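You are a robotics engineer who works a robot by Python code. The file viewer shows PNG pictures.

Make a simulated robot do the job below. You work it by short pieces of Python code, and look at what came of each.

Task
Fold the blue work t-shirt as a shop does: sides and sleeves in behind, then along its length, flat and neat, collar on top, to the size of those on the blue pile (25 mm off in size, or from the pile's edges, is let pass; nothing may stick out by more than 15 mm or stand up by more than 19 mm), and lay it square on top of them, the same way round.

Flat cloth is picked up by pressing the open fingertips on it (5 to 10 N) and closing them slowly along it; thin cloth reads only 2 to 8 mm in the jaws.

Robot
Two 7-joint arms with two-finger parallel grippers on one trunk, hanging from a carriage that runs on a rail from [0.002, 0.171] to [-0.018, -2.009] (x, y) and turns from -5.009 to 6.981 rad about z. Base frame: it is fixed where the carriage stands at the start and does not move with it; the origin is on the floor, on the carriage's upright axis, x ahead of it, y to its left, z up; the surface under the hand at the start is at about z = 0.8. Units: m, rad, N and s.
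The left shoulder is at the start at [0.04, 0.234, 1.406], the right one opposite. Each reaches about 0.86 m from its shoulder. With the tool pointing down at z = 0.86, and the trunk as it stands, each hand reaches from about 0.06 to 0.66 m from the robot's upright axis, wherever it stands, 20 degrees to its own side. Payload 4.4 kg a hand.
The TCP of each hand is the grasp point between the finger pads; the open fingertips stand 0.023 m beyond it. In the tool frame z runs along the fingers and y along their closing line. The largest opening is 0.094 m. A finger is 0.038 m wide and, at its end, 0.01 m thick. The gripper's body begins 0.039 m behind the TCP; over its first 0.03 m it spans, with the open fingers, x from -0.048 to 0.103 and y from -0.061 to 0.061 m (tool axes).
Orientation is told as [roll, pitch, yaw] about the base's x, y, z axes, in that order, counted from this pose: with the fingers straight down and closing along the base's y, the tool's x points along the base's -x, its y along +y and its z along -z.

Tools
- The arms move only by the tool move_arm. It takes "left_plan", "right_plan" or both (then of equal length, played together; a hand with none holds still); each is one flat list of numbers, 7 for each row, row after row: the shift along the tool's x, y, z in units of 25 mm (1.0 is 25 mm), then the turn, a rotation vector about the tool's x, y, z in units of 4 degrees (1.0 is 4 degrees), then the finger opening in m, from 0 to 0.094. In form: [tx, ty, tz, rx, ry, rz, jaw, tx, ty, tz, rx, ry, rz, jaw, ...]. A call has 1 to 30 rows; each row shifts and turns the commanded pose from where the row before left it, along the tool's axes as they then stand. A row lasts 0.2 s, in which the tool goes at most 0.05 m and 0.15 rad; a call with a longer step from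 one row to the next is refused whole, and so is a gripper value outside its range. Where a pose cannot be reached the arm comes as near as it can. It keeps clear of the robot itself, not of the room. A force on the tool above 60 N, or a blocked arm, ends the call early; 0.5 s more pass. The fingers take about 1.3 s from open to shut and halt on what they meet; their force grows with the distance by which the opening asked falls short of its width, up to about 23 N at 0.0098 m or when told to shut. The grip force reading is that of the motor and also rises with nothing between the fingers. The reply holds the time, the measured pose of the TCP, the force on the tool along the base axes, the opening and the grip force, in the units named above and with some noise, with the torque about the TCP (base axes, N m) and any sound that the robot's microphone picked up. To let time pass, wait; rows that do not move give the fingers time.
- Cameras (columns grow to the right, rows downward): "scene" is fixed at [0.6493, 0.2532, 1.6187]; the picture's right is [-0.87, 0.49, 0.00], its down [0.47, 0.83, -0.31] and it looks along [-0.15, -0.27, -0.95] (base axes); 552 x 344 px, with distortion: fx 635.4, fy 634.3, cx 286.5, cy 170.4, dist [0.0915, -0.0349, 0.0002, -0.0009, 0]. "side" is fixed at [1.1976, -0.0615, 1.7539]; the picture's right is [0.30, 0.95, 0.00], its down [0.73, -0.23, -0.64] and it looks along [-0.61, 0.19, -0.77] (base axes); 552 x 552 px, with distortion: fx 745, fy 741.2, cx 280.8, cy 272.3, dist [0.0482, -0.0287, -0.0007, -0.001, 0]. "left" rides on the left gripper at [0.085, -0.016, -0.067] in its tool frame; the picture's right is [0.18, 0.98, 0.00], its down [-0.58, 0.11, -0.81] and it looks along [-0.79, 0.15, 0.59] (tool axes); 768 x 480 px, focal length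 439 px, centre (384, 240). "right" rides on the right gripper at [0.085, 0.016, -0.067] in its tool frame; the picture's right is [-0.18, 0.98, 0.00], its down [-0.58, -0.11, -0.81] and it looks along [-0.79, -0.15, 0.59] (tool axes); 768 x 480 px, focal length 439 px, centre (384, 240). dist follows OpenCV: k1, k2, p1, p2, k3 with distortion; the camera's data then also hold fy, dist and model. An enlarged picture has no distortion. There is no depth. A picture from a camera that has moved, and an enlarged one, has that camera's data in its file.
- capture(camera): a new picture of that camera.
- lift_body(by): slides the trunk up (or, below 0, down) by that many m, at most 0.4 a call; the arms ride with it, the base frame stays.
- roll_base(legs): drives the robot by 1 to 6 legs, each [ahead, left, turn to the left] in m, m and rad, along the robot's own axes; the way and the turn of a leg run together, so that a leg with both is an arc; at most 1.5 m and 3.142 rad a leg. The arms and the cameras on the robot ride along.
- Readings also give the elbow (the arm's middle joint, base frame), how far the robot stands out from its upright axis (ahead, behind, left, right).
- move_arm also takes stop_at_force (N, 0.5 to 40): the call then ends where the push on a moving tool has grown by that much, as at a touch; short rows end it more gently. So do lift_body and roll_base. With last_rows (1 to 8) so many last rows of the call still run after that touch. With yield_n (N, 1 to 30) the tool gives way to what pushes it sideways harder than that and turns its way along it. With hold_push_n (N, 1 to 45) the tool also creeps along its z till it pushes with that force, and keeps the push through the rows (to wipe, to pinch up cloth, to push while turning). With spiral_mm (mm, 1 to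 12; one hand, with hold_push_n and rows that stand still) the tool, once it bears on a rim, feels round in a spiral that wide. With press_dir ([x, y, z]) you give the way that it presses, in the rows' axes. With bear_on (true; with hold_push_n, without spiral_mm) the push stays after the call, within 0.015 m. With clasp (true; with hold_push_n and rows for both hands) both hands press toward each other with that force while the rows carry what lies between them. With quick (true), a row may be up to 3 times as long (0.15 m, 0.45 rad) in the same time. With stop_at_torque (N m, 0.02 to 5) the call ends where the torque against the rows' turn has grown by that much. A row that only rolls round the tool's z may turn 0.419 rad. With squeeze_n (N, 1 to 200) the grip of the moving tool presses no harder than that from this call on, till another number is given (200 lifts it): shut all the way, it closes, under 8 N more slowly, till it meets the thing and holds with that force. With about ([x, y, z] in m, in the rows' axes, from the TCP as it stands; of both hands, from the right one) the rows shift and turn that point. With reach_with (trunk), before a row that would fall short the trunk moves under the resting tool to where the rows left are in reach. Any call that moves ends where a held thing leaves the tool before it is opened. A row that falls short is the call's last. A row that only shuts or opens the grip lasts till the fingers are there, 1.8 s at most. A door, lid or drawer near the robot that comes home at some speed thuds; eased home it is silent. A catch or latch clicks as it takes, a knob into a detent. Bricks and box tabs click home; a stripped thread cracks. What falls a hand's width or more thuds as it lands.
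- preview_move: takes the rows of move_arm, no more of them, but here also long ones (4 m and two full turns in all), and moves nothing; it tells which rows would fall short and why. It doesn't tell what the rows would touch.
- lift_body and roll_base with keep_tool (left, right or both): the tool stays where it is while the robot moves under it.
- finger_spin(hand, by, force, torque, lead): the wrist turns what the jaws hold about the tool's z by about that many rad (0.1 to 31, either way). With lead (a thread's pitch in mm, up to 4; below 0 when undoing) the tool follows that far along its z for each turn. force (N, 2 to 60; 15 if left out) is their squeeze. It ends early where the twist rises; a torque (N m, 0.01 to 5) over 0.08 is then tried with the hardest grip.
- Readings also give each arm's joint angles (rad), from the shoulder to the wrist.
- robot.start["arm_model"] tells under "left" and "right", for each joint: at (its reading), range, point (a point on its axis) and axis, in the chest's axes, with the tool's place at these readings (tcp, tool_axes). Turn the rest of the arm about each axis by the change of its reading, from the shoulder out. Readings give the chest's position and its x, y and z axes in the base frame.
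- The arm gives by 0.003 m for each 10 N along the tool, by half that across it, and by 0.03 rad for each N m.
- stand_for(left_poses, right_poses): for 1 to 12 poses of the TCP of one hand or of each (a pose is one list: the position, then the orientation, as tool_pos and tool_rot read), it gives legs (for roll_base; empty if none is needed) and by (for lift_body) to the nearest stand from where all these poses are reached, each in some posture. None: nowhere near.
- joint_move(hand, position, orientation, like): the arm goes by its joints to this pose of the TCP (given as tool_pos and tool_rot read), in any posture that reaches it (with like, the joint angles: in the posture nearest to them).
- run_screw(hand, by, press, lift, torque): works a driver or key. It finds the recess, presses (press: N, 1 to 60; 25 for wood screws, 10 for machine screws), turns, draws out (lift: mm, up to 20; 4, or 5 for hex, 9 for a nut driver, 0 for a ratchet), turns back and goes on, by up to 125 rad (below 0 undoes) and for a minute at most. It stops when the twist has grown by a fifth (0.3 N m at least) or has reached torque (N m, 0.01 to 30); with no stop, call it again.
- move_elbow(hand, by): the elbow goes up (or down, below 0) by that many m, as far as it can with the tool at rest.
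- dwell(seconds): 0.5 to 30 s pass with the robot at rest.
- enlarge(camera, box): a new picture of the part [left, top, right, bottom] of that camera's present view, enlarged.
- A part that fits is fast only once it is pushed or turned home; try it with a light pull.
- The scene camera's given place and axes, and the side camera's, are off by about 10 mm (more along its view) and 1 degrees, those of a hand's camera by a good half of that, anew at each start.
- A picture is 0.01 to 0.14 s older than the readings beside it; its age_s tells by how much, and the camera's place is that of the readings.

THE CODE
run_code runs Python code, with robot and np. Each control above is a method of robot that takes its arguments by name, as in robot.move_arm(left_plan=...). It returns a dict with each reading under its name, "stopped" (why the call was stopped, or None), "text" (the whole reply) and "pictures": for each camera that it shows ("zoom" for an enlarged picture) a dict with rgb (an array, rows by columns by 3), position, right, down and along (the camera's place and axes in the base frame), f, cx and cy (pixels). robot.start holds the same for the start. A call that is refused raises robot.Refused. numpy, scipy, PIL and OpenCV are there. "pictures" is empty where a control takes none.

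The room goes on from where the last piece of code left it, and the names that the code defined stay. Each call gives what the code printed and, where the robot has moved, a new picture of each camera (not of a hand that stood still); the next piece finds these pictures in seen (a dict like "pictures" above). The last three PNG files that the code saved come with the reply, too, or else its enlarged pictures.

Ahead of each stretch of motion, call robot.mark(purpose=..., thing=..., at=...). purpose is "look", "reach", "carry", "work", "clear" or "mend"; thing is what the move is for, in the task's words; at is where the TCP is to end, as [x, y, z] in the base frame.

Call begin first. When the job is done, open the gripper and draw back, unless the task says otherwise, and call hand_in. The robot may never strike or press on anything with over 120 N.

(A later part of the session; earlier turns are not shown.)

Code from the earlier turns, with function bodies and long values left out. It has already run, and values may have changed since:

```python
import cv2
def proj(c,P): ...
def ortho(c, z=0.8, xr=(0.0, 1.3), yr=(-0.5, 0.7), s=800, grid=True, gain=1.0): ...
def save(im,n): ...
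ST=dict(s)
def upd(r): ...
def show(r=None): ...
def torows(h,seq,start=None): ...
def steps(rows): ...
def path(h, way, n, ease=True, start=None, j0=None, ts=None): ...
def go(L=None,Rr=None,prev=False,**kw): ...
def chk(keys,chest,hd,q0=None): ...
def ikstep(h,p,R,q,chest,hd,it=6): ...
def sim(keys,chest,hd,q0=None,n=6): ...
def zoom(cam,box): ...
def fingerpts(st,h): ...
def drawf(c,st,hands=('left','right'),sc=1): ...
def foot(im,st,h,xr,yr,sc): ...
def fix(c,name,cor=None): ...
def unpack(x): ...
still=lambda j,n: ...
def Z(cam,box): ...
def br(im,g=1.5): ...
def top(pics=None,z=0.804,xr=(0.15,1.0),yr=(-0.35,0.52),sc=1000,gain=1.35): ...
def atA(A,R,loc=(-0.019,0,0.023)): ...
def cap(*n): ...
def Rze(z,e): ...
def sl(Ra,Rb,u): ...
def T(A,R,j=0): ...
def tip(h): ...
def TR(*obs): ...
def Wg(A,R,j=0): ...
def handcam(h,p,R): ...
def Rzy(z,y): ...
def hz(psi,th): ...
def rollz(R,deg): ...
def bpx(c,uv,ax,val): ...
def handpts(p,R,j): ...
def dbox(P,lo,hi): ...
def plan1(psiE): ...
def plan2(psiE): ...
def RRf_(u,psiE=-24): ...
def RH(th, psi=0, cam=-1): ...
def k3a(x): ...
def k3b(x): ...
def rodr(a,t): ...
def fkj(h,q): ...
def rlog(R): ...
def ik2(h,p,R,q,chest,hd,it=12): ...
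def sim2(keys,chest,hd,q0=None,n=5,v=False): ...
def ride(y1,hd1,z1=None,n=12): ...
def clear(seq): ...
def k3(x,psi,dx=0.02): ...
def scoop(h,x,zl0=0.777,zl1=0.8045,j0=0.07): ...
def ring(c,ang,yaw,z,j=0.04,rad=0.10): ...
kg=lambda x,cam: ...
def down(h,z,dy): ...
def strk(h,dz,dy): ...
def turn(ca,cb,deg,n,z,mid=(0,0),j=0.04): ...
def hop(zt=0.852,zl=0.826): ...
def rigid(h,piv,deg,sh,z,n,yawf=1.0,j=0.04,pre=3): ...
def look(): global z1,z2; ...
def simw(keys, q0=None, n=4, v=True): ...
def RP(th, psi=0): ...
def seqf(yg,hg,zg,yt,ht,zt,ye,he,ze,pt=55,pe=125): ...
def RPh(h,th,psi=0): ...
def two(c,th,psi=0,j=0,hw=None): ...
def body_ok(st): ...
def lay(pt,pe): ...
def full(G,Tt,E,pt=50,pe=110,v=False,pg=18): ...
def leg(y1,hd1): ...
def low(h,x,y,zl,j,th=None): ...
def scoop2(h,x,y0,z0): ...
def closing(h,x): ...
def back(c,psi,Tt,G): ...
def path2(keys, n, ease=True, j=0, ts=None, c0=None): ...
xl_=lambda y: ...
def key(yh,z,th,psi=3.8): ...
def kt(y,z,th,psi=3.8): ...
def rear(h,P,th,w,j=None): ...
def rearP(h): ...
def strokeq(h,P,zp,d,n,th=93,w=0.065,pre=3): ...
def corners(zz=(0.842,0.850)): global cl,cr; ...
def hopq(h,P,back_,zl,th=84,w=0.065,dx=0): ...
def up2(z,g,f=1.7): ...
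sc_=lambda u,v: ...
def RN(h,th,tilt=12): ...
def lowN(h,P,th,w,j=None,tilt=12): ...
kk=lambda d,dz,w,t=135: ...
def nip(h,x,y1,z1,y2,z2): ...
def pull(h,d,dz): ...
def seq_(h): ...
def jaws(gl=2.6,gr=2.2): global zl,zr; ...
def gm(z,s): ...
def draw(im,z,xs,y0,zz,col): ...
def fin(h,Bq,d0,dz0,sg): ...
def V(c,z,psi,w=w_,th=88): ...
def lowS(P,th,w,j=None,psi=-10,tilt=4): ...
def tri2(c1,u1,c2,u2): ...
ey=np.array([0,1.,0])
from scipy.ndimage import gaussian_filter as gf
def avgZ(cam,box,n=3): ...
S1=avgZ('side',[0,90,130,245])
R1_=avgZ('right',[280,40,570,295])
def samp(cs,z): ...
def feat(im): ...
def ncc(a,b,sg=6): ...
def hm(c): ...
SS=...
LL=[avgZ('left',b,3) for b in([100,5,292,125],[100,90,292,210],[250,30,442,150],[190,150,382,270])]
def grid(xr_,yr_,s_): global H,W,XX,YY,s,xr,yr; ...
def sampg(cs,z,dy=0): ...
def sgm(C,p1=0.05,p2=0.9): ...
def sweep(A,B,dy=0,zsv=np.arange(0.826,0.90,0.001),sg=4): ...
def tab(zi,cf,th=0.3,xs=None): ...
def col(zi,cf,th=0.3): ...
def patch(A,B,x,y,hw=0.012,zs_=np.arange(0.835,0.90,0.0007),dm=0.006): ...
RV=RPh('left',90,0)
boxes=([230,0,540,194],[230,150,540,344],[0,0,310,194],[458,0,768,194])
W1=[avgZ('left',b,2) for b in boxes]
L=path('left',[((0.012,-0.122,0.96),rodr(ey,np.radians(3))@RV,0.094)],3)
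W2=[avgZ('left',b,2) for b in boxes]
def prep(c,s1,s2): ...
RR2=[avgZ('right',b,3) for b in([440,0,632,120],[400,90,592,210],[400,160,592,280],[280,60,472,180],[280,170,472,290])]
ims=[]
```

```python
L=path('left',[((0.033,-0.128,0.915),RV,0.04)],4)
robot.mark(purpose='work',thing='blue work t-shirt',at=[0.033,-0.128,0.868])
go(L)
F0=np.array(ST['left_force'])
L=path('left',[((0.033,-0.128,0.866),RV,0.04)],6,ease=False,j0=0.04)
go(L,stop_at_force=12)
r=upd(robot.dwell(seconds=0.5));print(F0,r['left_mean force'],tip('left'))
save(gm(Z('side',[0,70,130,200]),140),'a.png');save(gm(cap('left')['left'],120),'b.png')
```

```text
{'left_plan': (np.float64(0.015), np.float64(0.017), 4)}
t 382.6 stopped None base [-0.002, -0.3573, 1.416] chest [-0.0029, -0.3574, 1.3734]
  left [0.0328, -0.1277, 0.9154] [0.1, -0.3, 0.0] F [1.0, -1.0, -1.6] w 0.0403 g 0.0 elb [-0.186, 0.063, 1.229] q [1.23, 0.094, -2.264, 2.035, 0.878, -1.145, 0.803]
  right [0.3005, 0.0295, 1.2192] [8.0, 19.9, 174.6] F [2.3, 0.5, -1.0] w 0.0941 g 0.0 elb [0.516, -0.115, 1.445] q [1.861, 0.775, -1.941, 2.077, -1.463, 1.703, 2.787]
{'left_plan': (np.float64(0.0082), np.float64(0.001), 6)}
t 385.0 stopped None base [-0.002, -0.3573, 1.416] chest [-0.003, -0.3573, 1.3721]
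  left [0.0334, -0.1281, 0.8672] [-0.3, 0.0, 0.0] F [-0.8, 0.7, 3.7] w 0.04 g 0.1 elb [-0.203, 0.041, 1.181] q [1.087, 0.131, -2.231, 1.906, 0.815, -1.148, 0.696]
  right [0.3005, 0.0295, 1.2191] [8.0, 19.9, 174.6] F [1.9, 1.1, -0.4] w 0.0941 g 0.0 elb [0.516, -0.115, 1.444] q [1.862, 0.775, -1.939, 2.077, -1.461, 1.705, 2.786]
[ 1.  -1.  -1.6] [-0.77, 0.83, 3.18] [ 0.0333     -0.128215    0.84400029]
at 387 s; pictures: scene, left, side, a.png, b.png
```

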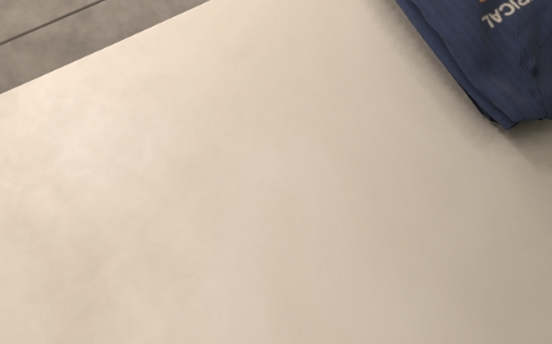

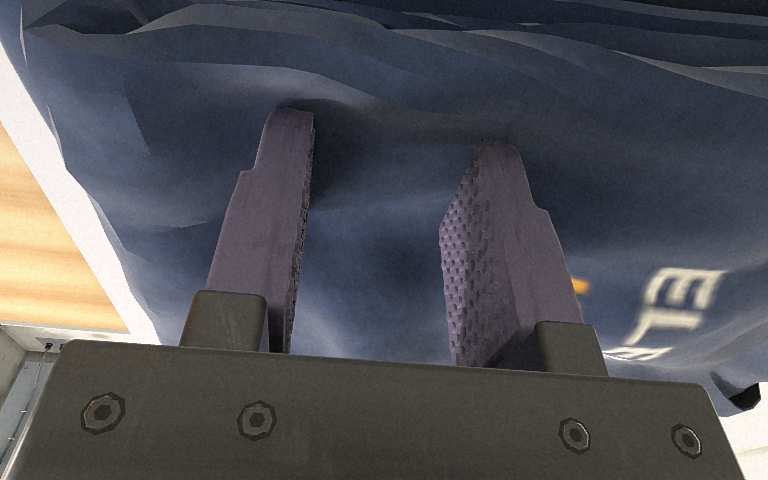

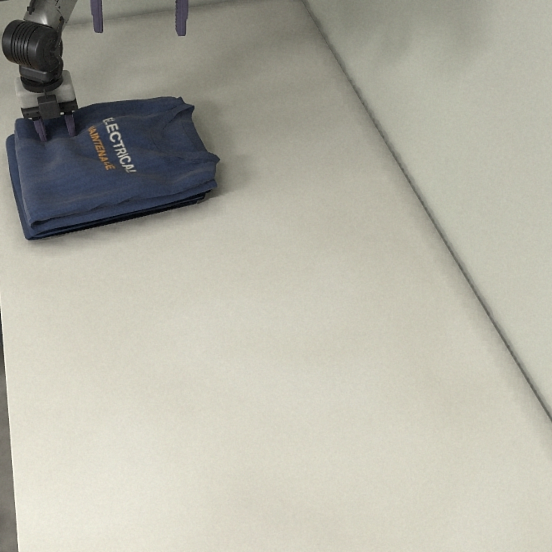

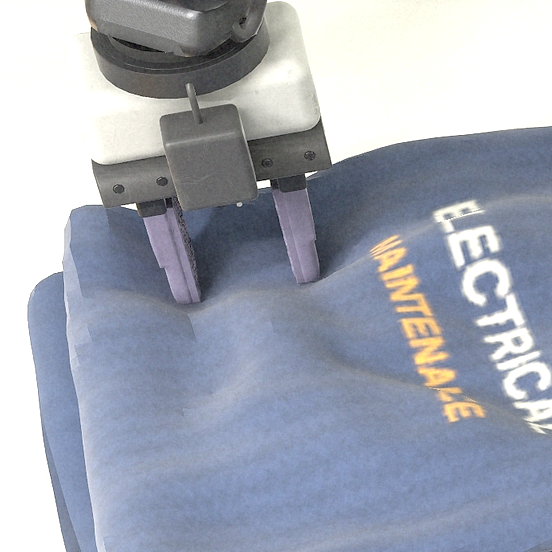

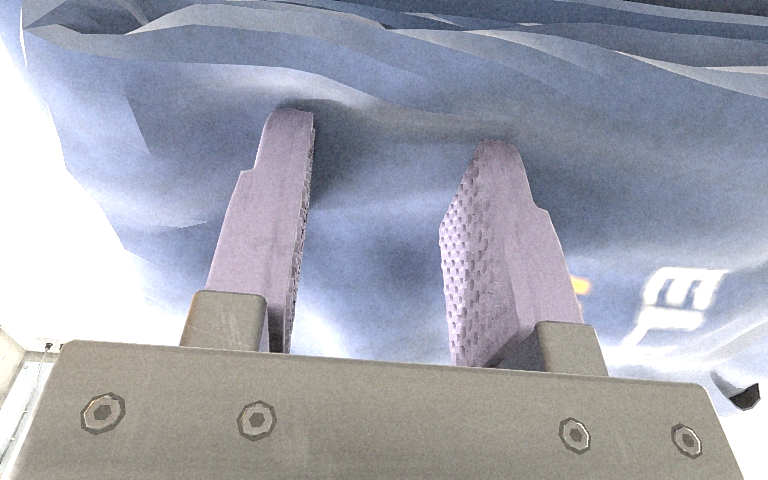

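```python
L=path('left',[((0.033,-0.128,0.915),RV,0.04),((0.012,-0.122,0.96),rodr(ey,np.radians(3))@RV,0.094)],6)
robot.mark(purpose='clear',thing='blue work t-shirt',at=[0.012,-0.122,0.96])
go(L)
def sil(c):
    im=gf(np.float32(c['rgb']),(1,1,0));m=(im[...,2]>im[...,0]*1.12)&(im[...,1]>im[...,0]*1.03)
    uv=np.array([(u,np.argmax(m[:,u])) for u in range(0,m.shape[1],4) if m[:,u].any()],float)
    return bpx(c,uv,0,0.01)
def silrep(c):
    P=sil(c);o=np.argsort(P[:,1]);ys=np.arange(-0.19,0.0,0.02)
    return (np.interp(ys,P[o,1],P[o,2])*1000).round(0)
sA=Z('side',[0,88,130,218])
print(np.arange(-0.19,0.0,0.02).round(2));print('before',silrep(S1));print('after ',silrep(sA))
save(gm(sA,140),'a.png')
W3=[avgZ('left',b,2) for b in boxes]
save(np.hstack([gm(W3[0],110),gm(W3[1],110)]),'b.png')
```

```text
{'left_plan': (np.float64(0.0194), np.float64(0.021), 6)}
t 389.3 stopped None base [-0.002, -0.3573, 1.416] chest [-0.0031, -0.3574, 1.3725]
  left [0.0114, -0.1224, 0.9599] [0.3, 3.2, 0.0] F [1.5, 0.8, 0.9] w 0.0941 g 0.0 elb [-0.216, 0.069, 1.239] q [1.253, 0.182, -2.159, 2.161, 0.958, -1.304, 0.756]
  right [0.3003, 0.0295, 1.2192] [8.0, 19.9, 174.6] F [2.4, 1.1, -0.1] w 0.0941 g 0.0 elb [0.516, -0.115, 1.444] q [1.862, 0.775, -1.939, 2.077, -1.461, 1.705, 2.786]
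[-0.19 -0.17 -0.15 -0.13 -0.11 -0.09 -0.07 -0.05 -0.03 -0.01]
before [885. 890. 889. 891. 888. 884. 881. 880. 877. 873.]
after  [875. 874. 874. 878. 877. 877. 880. 879. 876. 873.]
at 389 s; pictures: scene, left, side, a.png, b.png
```

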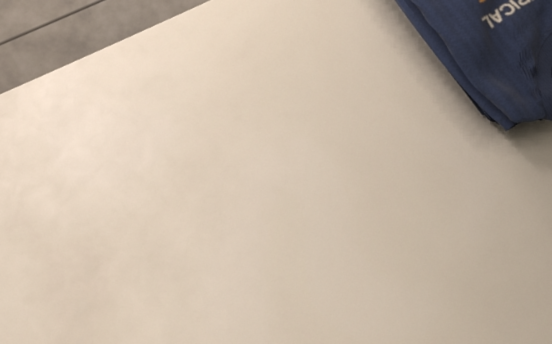

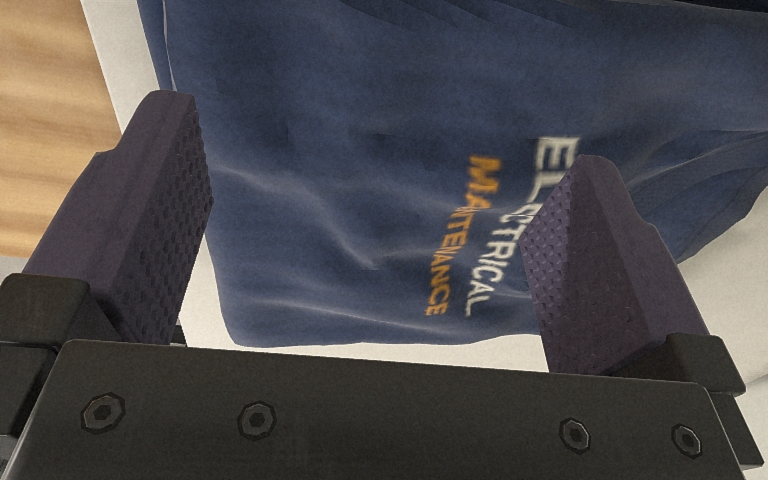

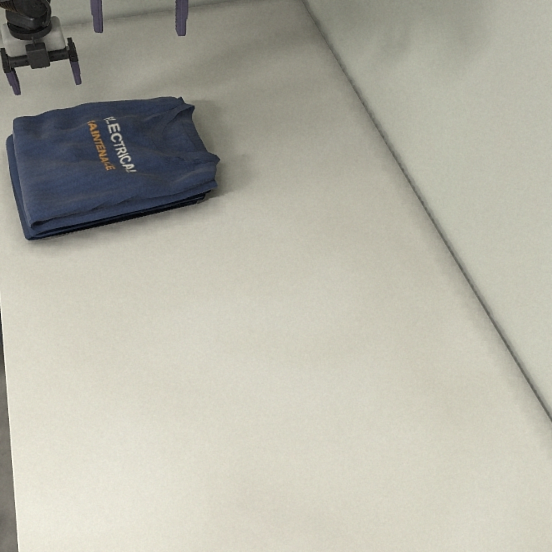

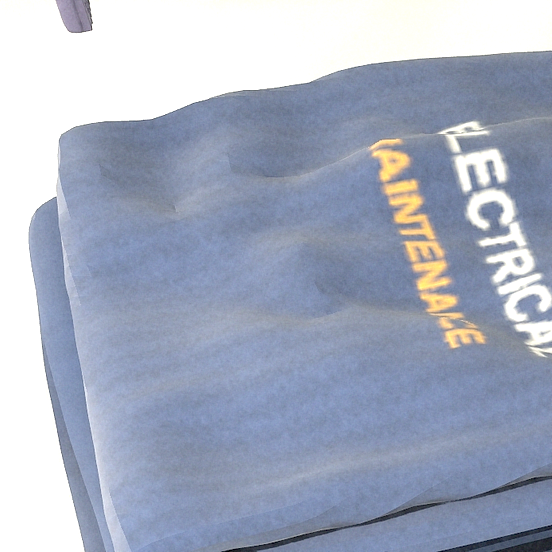

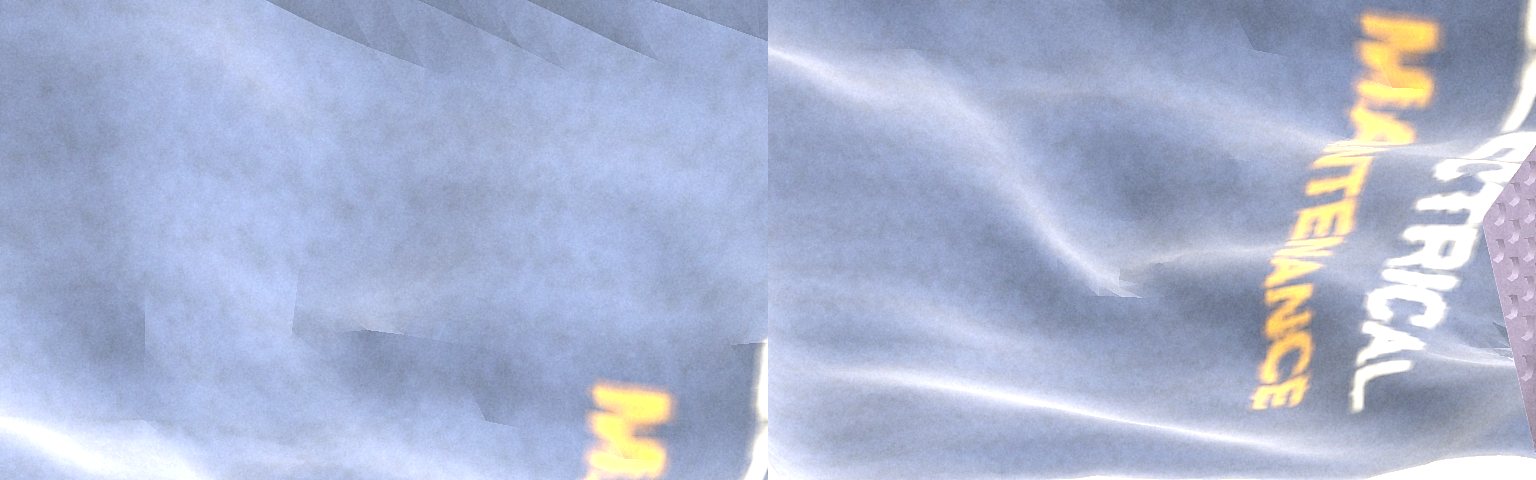

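```python
L=path('left',[((0.060,-0.075,0.915),RV,0.045),((0.062,-0.070,0.872),RV,0.045)],8)
L+=[L[-1]]
a=L[-1]
L+=path('left',[((0.063,-0.070,0.912),RV,0.045),((0.125,-0.068,0.928),RV,0.045),((0.186,-0.066,0.912),RV,0.045),((0.187,-0.066,0.875),RV,0.045)],13,start=a[:2],j0=0.045)
L+=[L[-1]]
a=L[-1]
L+=path('left',[((0.186,-0.066,0.915),RV,0.045),((0.15,-0.085,0.95),RV,0.07)],5,start=a[:2],j0=0.045)
print(len(L))
p=go(L,prev=True)
if 'every row' in p['text']:
    robot.mark(purpose='work',thing='blue work t-shirt',at=[0.187,-0.066,0.875])
    go(L)
    save(gm(Z('side',[0,50,240,260]),150),'a.png')
```

```text
28
{'left_plan': (np.float64(0.0246), np.float64(0.013), 28)}
every row is in reach
{'left_plan': (np.float64(0.0246), np.float64(0.013), 28)}
t 395.3 stopped None base [-0.002, -0.3573, 1.416] chest [-0.0029, -0.3574, 1.3723]
  left [0.1501, -0.0849, 0.9501] [0.1, -0.4, 0.0] F [0.7, 2.3, 0.7] w 0.0697 g 0.0 elb [-0.1219, 0.051, 1.234] q [1.227, -0.068, -2.035, 1.747, 1.124, -1.225, 0.562]
  right [0.3007, 0.0294, 1.2193] [8.0, 19.9, 174.6] F [3.1, 1.6, -1.6] w 0.0941 g 0.1 elb [0.516, -0.115, 1.444] q [1.862, 0.775, -1.939, 2.077, -1.461, 1.705, 2.786]
at 395 s; pictures: scene, left, side, a.png
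```

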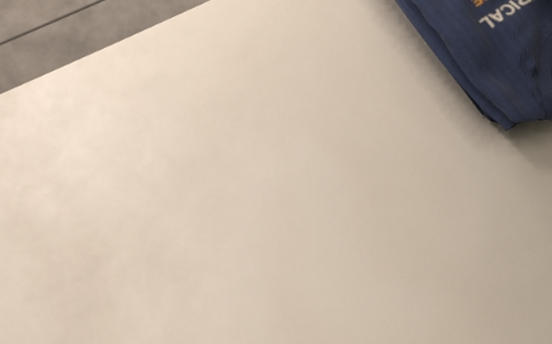

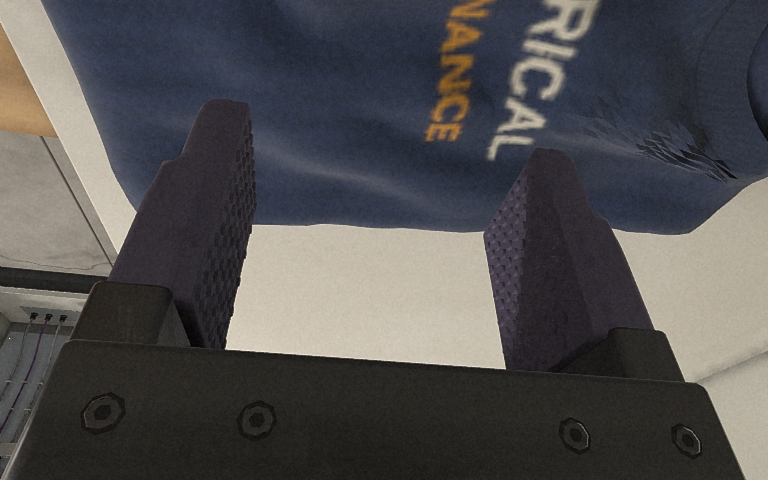

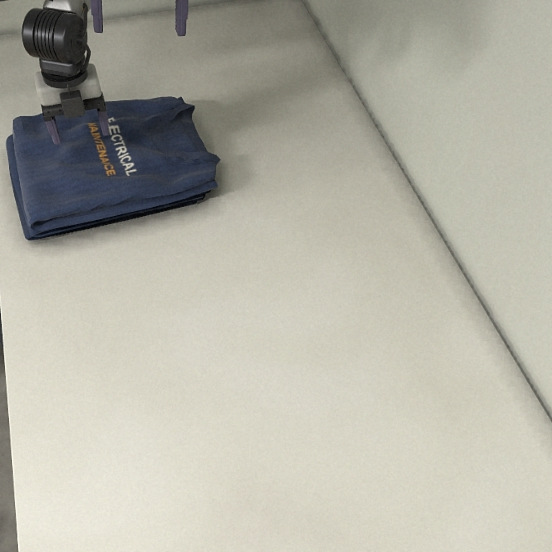

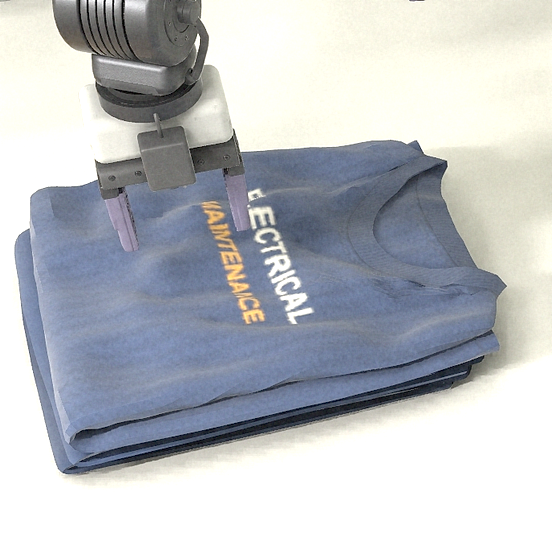

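```python
X0=[avgZ('left',b,2) for b in boxes]
L=path('left',[((0.02,-0.10,1.0),rodr(ey,np.radians(7))@RV,0.094)],6)
robot.mark(purpose='clear',thing='blue work t-shirt',at=[-0.02,-0.10,1.14])
go(L)
X1=[avgZ('left',b,2) for b in boxes]
L=path('left',[((-0.02,-0.10,1.14),rodr(ey,np.radians(20))@RV,0.094)],7)
p=go(L,prev=True)
go(L)
bx2=([200,20,420,158],[200,130,420,268],[200,220,420,358],[350,30,570,168],[350,140,570,278],[500,40,720,178],[60,0,280,138])
X2=[avgZ('left',b,3) for b in bx2]
for c in X0+X1: prep(c,2.5,14)
for c in X2: prep(c,2.0,11)
grid((-0.03,0.28),(-0.22,0.14),1000)
ims=[]
for nm,A,B in(('X1-X2',X1,X2),('X0-X2',X0,X2)):
    zi,cf=sweep(A,B);print(nm);tab(zi,gf(cf,1));ims.append(col(zi,gf(cf,1)))
save(np.hstack(ims),'a.png')
zs=Z('side',[0,50,240,260]);save(gm(zs,150),'b.png');print(silrep(Z('side',[0,88,130,218])))
```

```text
{'left_plan': (np.float64(0.0286), np.float64(0.026), 6)}
t 397.0 stopped None base [-0.002, -0.3573, 1.416] chest [-0.0029, -0.3574, 1.3727]
  left [0.0205, -0.0998, 1.0003] [-0.2, 7.2, 0.1] F [2.8, 0.2, 0.0] w 0.0915 g 0.1 elb [-0.207, 0.081, 1.276] q [1.351, 0.164, -2.087, 2.157, 1.148, -1.351, 0.696]
  right [0.3006, 0.0294, 1.2193] [8.0, 19.9, 174.6] F [3.1, 1.7, -2.0] w 0.0941 g 0.2 elb [0.516, -0.115, 1.444] q [1.861, 0.775, -1.939, 2.077, -1.461, 1.703, 2.786]
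{'left_plan': (np.float64(0.026), np.float64(0.04), 7)}
every row is in reach
{'left_plan': (np.float64(0.026), np.float64(0.04), 7)}
t 398.9 stopped None base [-0.002, -0.3573, 1.416] chest [-0.003, -0.3574, 1.3726]
  left [-0.0198, -0.1001, 1.1402] [0.0, 20.1, 0.1] F [1.2, 1.1, -0.5] w 0.0915 g 0.0 elb [-0.213, 0.094, 1.381] q [1.618, 0.192, -1.895, 2.351, 1.618, -1.574, 0.731]
  right [0.3005, 0.0294, 1.2193] [8.0, 19.9, 174.6] F [2.8, 1.0, -1.6] w 0.0941 g 0.1 elb [0.516, -0.115, 1.444] q [1.862, 0.775, -1.939, 2.077, -1.461, 1.705, 2.786]
X1-X2
x\y    0.12  0.10  0.08  0.06  0.04  0.02 -0.00 -0.02 -0.04 -0.06 -0.08 -0.10 -0.12 -0.14 -0.16 -0.18 -0.20
 0.25     .     .     .     .     .     .   853   857   858   859   862   864   866   868   864   863     .
 0.23     .     .     .     .     .     .   833     .   861   862   861   862   862   862   864     .     .
 0.21     .     .     .     .   843   844   850   852   850   865   861   862   860   863   865     .     .
 0.19     .     .     .     .   852   852   873   871   874   870   861   866   867   865   865     .     .
 0.17     .     .     .     .     .   858   858   889   854   857   860   864   867   866   864     .     .
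 0.15     .     .     .     .   829     .   855   854   852     .   858   860   862   862   862     .     .
 0.13     .     .     .     .     .   848   853     .   854     .   858   866   865   861   860     .     .
 0.11     .     .     .     .     .   848   850   852   855     .   866   867   867   860   858   857     .
 0.09     .   845   845     .     .   852   855   891   858     .   863   862   862   862   862   862     .
 0.07     .   844   842   842   842   852   858   860   858     .   865   863   863   866   866   865   855
 0.05   836   841   842   843   845   851   856   864   851   855   861   861   863   866   865   867   864
 0.03   844   843   843   843   843   845   851   856   855   856   858   860   865   866   865   870   867
 0.01     .   845   846   847   846   846   850   857   857   857   858   860   865   874     .     .     .
-0.01     .   840   845   845   848   850   858     .     .     .     .     .     .     .     .     .     .
X0-X2
x\y    0.12  0.10  0.08  0.06  0.04  0.02 -0.00 -0.02 -0.04 -0.06 -0.08 -0.10 -0.12 -0.14 -0.16 -0.18 -0.20
 0.25     .     .     .     .     .     .     .   857   857   857   859   861   864     .     .     .   840
 0.23     .     .     .     .     .     .   826   860   859   858   858   859   860   829     .     .   842
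 0.21     .   833   837   840   843     .   843   855   857   854   859   862   863   826   826   869   830
 0.19     .   852   851   847   851   853   845   874   855   847   861   865   868   835   869   869   849
 0.17     .   849   848   852   856   856   854   856   852   848   859   867   870   866   867   868   847
 0.15     .     .   845   845   848   853   854   854   852     .   859   870   872   870   868   868     .
 0.13     .     .     .   844   844   848   853     .   852     .   863   876   877     .     .     .     .
 0.11     .     .     .     .     .     .     .     .     .     .     .     .     .     .     .     .     .
 0.09     .     .     .     .     .     .     .     .     .     .     .     .     .     .     .     .     .
 0.07     .     .     .     .     .     .     .     .     .     .     .     .     .     .     .     .     .
 0.05     .     .     .     .     .     .     .     .     .     .     .     .     .     .     .     .     .
 0.03     .     .     .     .     .     .     .     .     .     .     .     .     .     .     .     .     .
 0.01     .     .     .     .     .     .     .     .     .     .     .     .     .     .     .     .     .
-0.01     .     .     .     .     .     .     .     .     .     .     .     .     .     .     .     .     .
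[876. 874. 875. 878. 877. 877. 881. 879. 876. 874.]
at 399 s; pictures: scene, left, side, a.png, b.png
```

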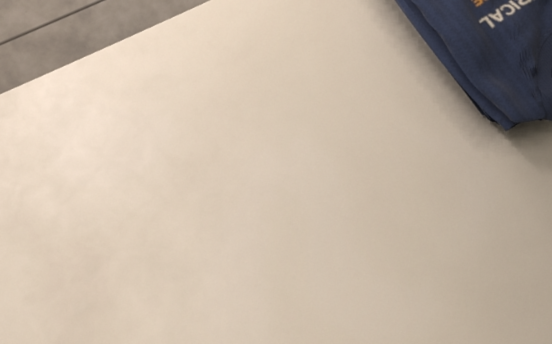

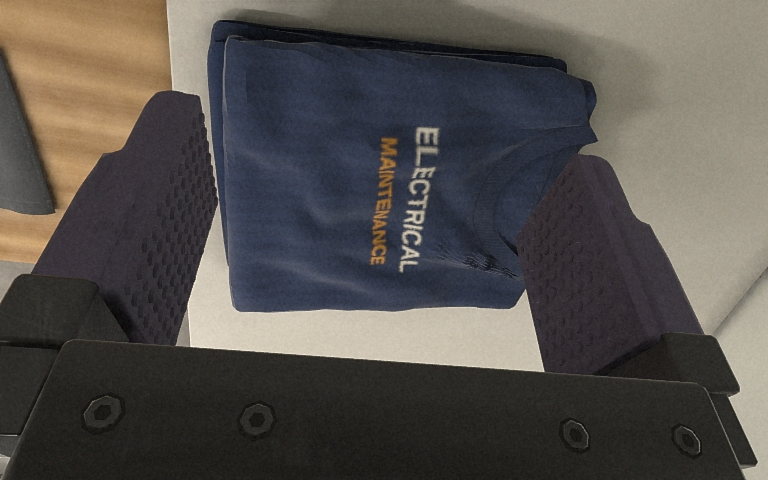

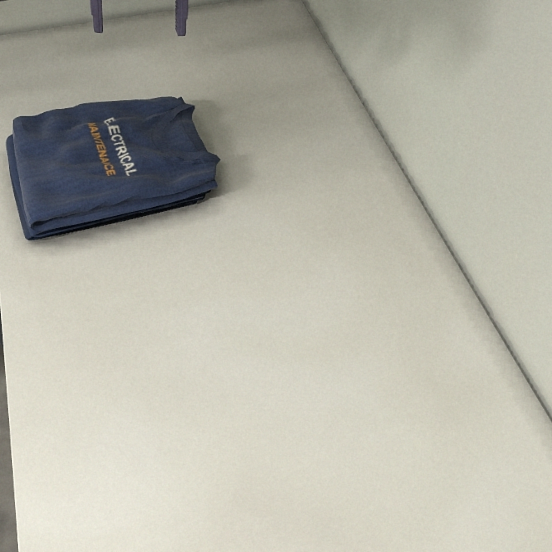

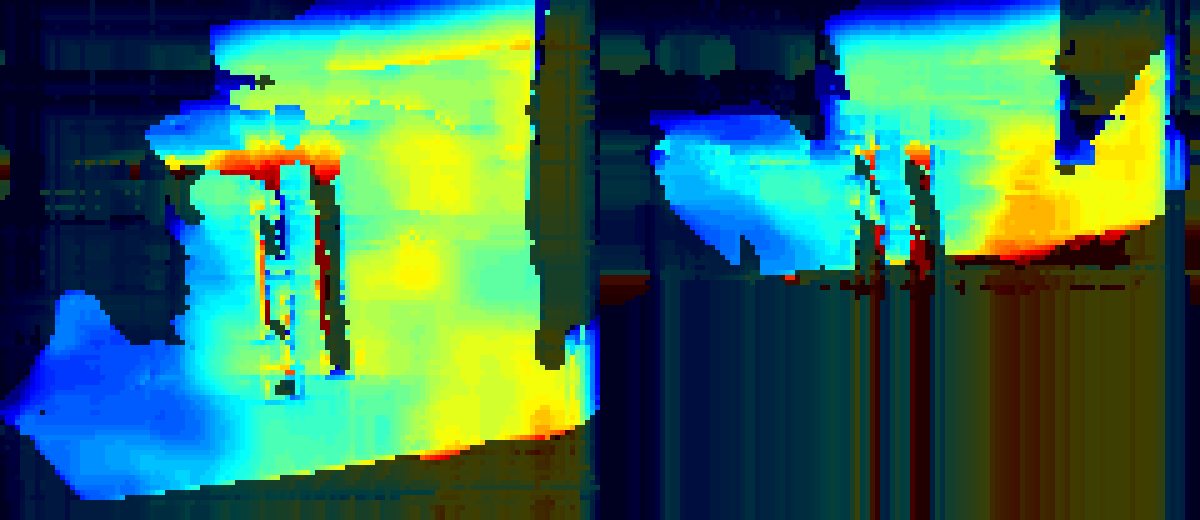

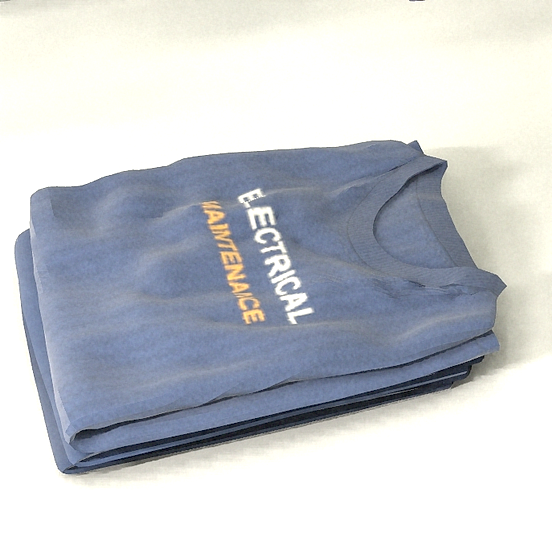

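```python
cl=avgZ('left',[190,10,430,160],2);cl2=avgZ('left',[190,150,430,330],2);cs1=avgZ('side',[0,95,92,187],2);cs2=avgZ('side',[0,160,92,252],2)
save(gm(cl,110),'a.png');save(np.hstack([gm(cs1,140),gm(cs2,140)]),'b.png')
cf_=avgZ('left',[190,10,630,330],2)
save(np.hstack([ortho(cf_,z,(-0.06,0.30),(-0.25,0.17),1700,gain=2.6) for z in(0.825,0.855)]),'c.png')
print(cl['position'])
```

```text
[-0.07891089 -0.11694782  1.22835752]
at 399 s; pictures: a.png, b.png, c.png
```

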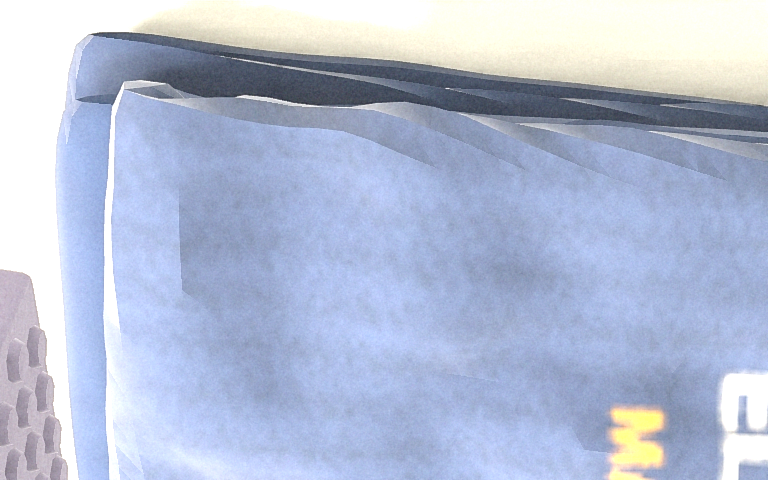

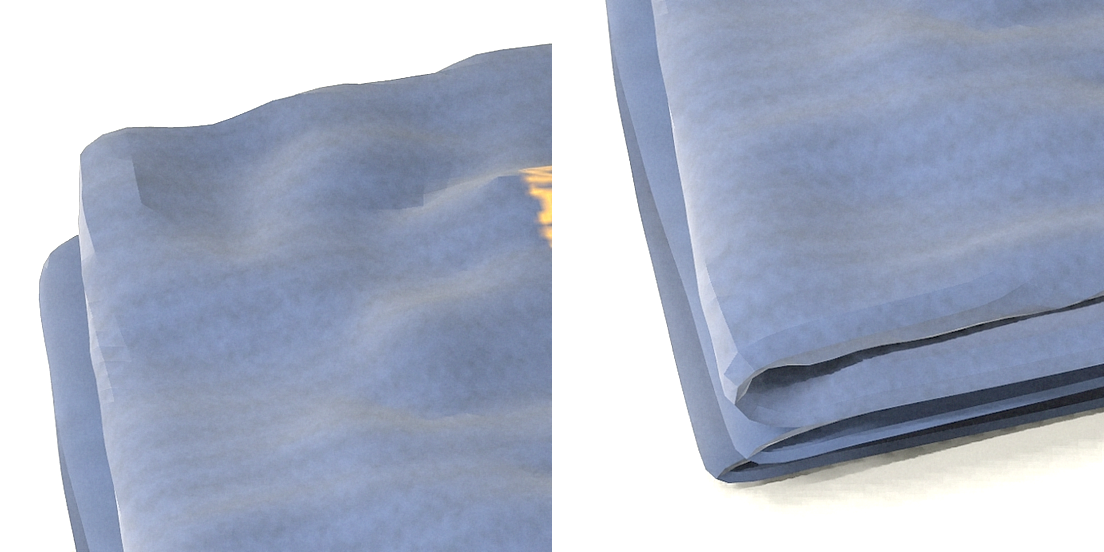

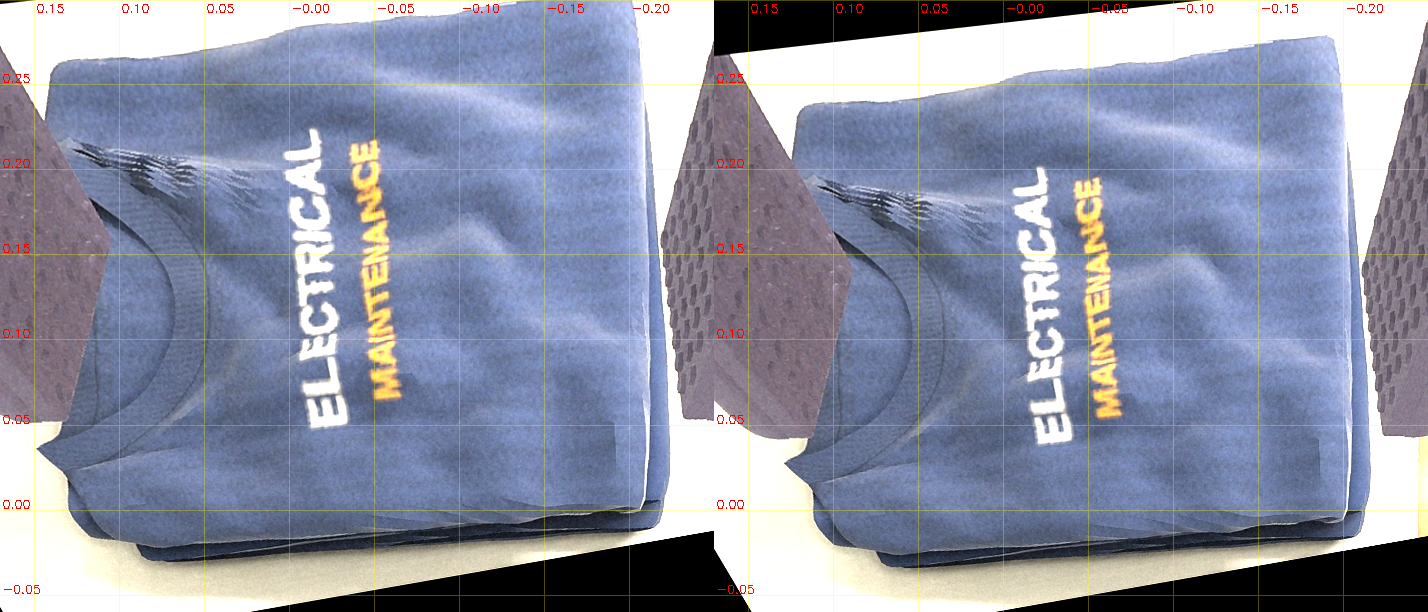

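```python
cr=avgZ('right',[280,0,560,175],2);crr=avgZ('right',[275,80,395,200],2);crl=avgZ('right',[320,220,440,300],2)
cs=avgZ('side',[130,140,230,240],2)
save(np.vstack([ortho(cr,z,(0.22,0.29),(-0.2,0.16),4000,gain=2.4) for z in(0.835,0.850)]),'a.png')
save(np.hstack([ortho(crl,z,(-0.05,0.06),(0.05,0.16),4000,gain=2.4) for z in(0.833,0.843)]+[ortho(avgZ('left',[540,50,620,160],2),0.838,(-0.05,0.06),(0.05,0.16),4000,gain=3)]),'b.png')
save(gm(cs,140),'c.png');print(cr['position'])
```

```text
[0.35535702 0.01724212 1.31485906]
at 399 s; pictures: a.png, b.png, c.png
```

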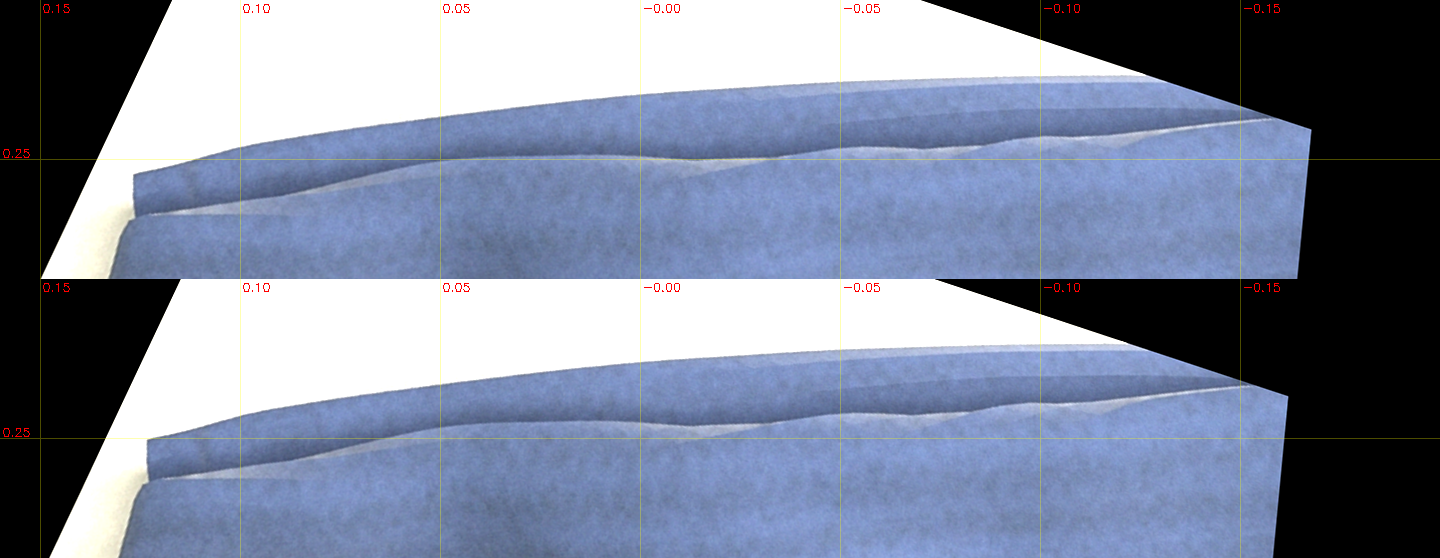

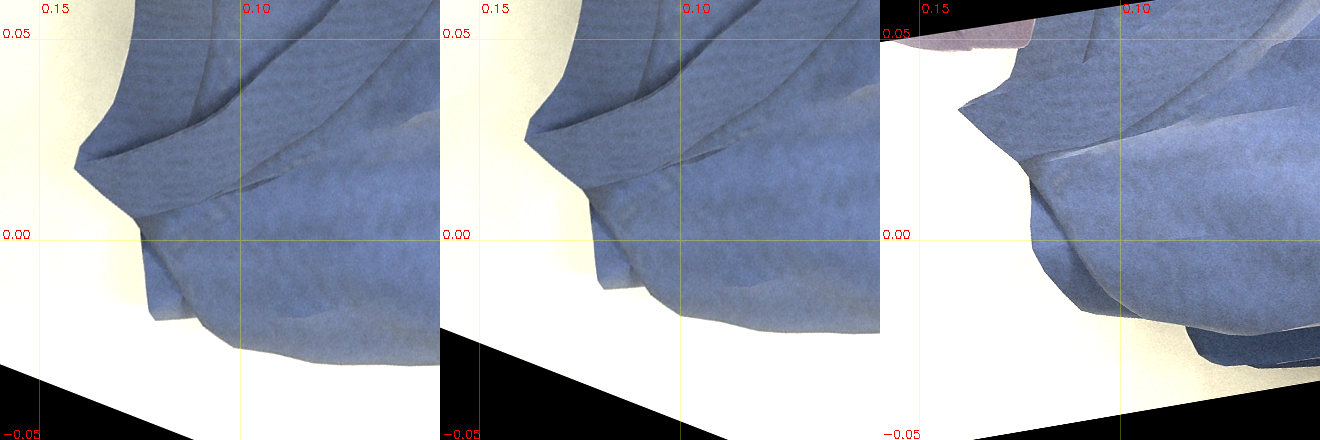

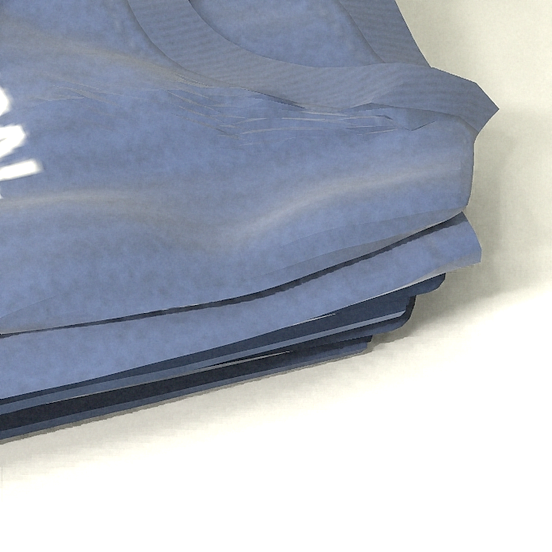

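```python
save(np.vstack([ortho(c,0.85,(0.22,0.29),(-0.2,0.16),4000,gain=2.4) for c in(R1_,cr)]),'a.png')
csn=avgZ('side',[20,150,230,250],2);cso=Z('scene',[380,0,552,140])
def prof(c,y,z,xs): 
    uv=proj(c,np.c_[xs,np.full(xs.size,y),np.full(xs.size,z)]).astype(np.float32)
    return cv2.remap(np.float32(c['rgb']),uv[None,:,0],uv[None,:,1],cv2.INTER_LINEAR)
css=avgZ('side',[70,160,162,252],3)
rows=[]
for y in(0.0,-0.03,-0.07):
    xs=np.arange(0.23,0.29,0.00015);blk=[];zz=np.arange(0.865,0.825,-0.003)
    for z in zz:
        for c,g in((cr,2.4),(css,2.2)): blk.append(np.repeat(np.clip(prof(c,y,z,xs)*g,0,255).astype(np.uint8),22,0))
        b=np.zeros((3,xs.size,3),np.uint8);b[...,0]=255;blk.append(b)
    im=np.vstack(blk).copy()
    for i,z in enumerate(zz): cv2.putText(im,'%d'%round(z*1000),(2,i*47+27),0,0.45,(255,0,0),1)
    for x in(0.24,0.25,0.26,0.27,0.28): cv2.line(im,(int((x-0.23)/0.00015),0),(int((x-0.23)/0.00015),700),(255,255,0),1)
    rows.append(im)
save(np.hstack(rows),'b.png');save(gm(cso,140),'c.png')
```

```text
at 399 s; pictures: a.png, b.png, c.png
```

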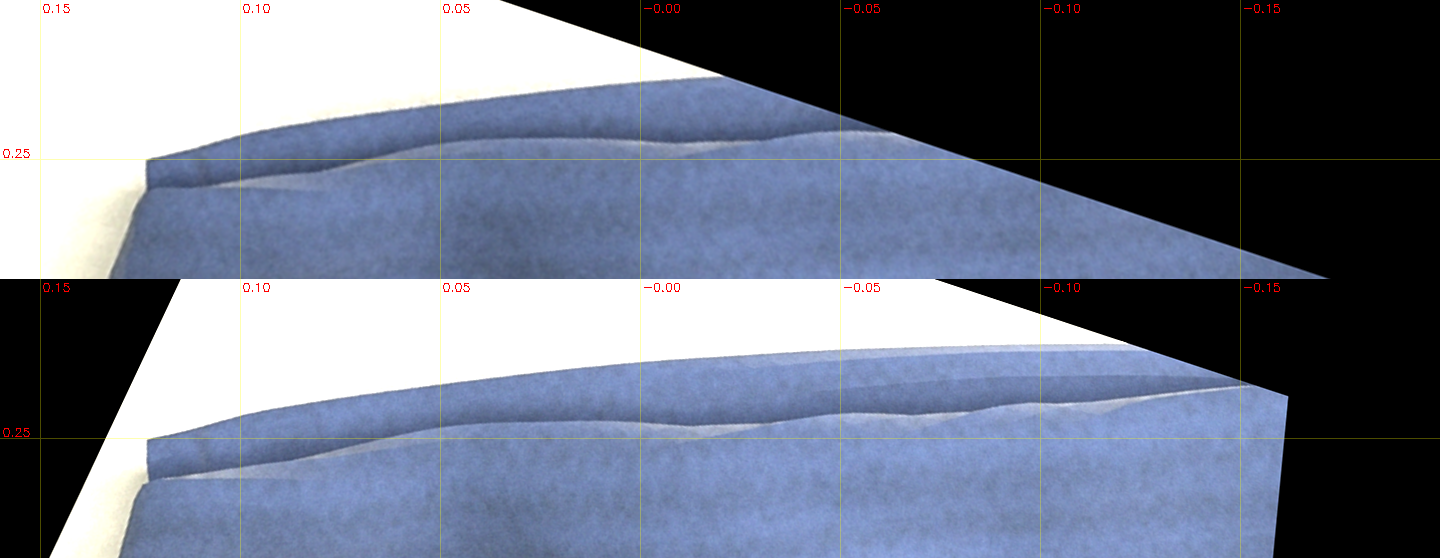

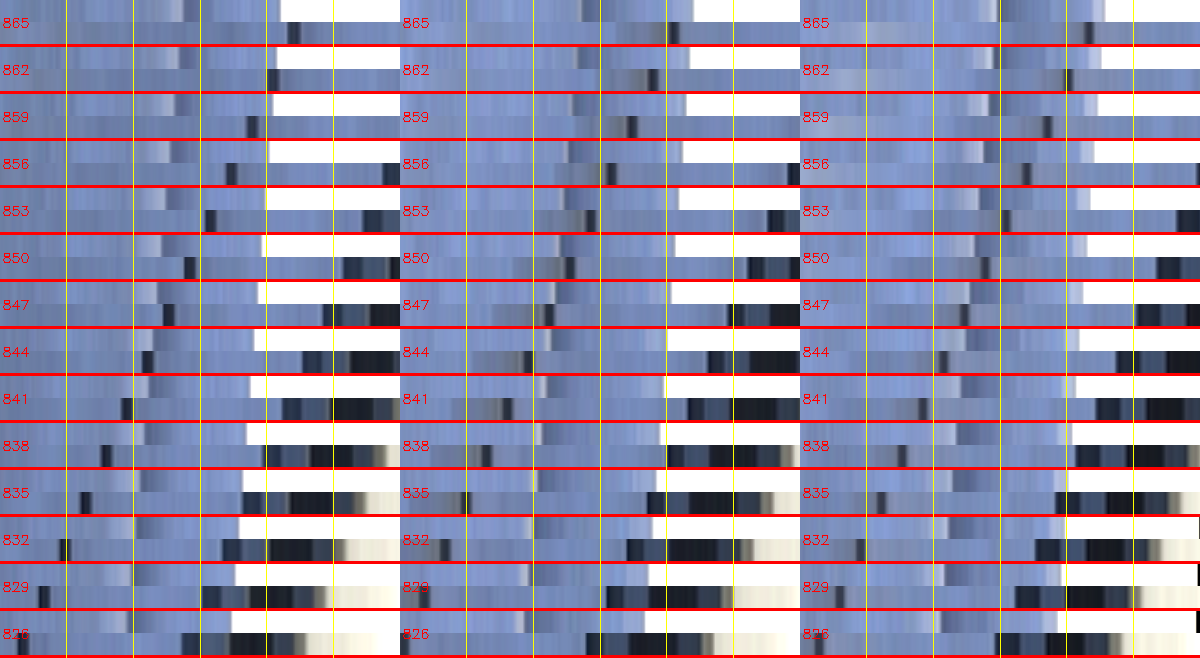

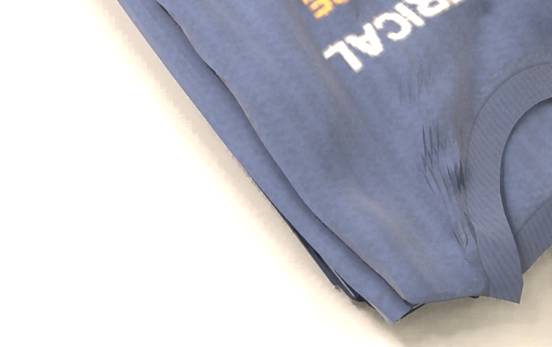

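```python
RRv=RPh('right',90,3)
print(simw([(-0.357,1.416,1.373,None,((0.23,-0.03,1.0),RRv)),(-0.357,1.416,1.373,None,((0.218,-0.04,0.90),RRv)),(-0.357,1.416,1.373,None,((0.235,-0.04,0.873),RRv))])[1])
Rr=path('right',[((0.235,-0.03,0.99),rodr(ey,np.radians(-4))@RRv,0.06),((0.219,-0.04,0.897),RRv,0.05)],12)
p=go(Rr=Rr,prev=True)
def edges(c,ys=(0.06,0.03,0.0,-0.02,-0.04,-0.06,-0.09,-0.12),nm='a.png'):
    save(np.vstack([ortho(c,z,(0.22,0.29),(-0.16,0.10),4000,gain=2.4) for z in(0.837,0.850)]),nm)
if 'every row' in p['text']:
    robot.mark(purpose='reach',thing='blue work t-shirt',at=[0.219,-0.04,0.897])
    go(Rr=Rr)
    E0=fix(cap('right')['right'],'right');edges(E0)
```

```text
l [-0.36  1.42  1.37] [-0.021 -0.1    1.141] [-0.34 -0.   -0.94] err 0.000 mar 9.00 q [ 1.62  0.19 -1.9   2.35  1.62 -1.57  0.73] elb [-0.21  0.09  1.38]
r [-0.36  1.42  1.37] [ 0.23 -0.03  1.  ] [ 0.  0. -1.] err 0.000 mar 0.14 q [ 1.21  0.81 -1.84  2.16 -2.09  1.29  2.83] elb [ 0.52 -0.14  1.27]
l [-0.36  1.42  1.37] [-0.021 -0.1    1.141] [-0.34 -0.   -0.94] err 0.000 mar 9.00 q [ 1.62  0.19 -1.9   2.35  1.62 -1.57  0.73] elb [-0.21  0.09  1.38]
r [-0.36  1.42  1.37] [ 0.218 -0.04   0.9  ] [ 0.  0. -1.] err 0.000 mar 0.19 q [ 0.9   0.74 -1.73  1.97 -2.3   1.25  2.76] elb [ 0.5  -0.16  1.18]
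l [-0.36  1.42  1.37] [-0.021 -0.1    1.141] [-0.34 -0.   -0.94] err 0.000 mar 9.00 q [ 1.62  0.19 -1.9   2.35  1.62 -1.57  0.73] elb [-0.21  0.09  1.38]
r [-0.36  1.42  1.37] [ 0.235 -0.04   0.873] [ 0.  0. -1.] err 0.000 mar 0.27 q [ 0.82  0.76 -1.67  1.9  -2.33  1.21  2.68] elb [ 0.5  -0.18  1.17]
[ 0.     0.136 -0.111  0.496]
{'right_plan': (np.float64(0.0354), np.float64(0.051), 12)}
every row is in reach
{'right_plan': (np.float64(0.0354), np.float64(0.051), 12)}
t 402.3 stopped None base [-0.002, -0.3573, 1.416] chest [-0.003, -0.3574, 1.3731]
  left [-0.0197, -0.1005, 1.1401] [0.0, 20.1, 0.1] F [1.1, 1.9, 0.6] w 0.0915 g 0.0 elb [-0.212, 0.0941, 1.381] q [1.618, 0.19, -1.895, 2.351, 1.616, -1.573, 0.733]
  right [0.2199, -0.04, 0.8966] [0.1, 0.3, -176.8] F [2.2, 0.9, -0.6] w 0.0489 g 0.0 elb [0.492, -0.131, 1.214] q [1.059, 0.702, -1.937, 1.955, -2.257, 1.14, 2.848]
at 402 s; pictures: scene, right, side, a.png
```

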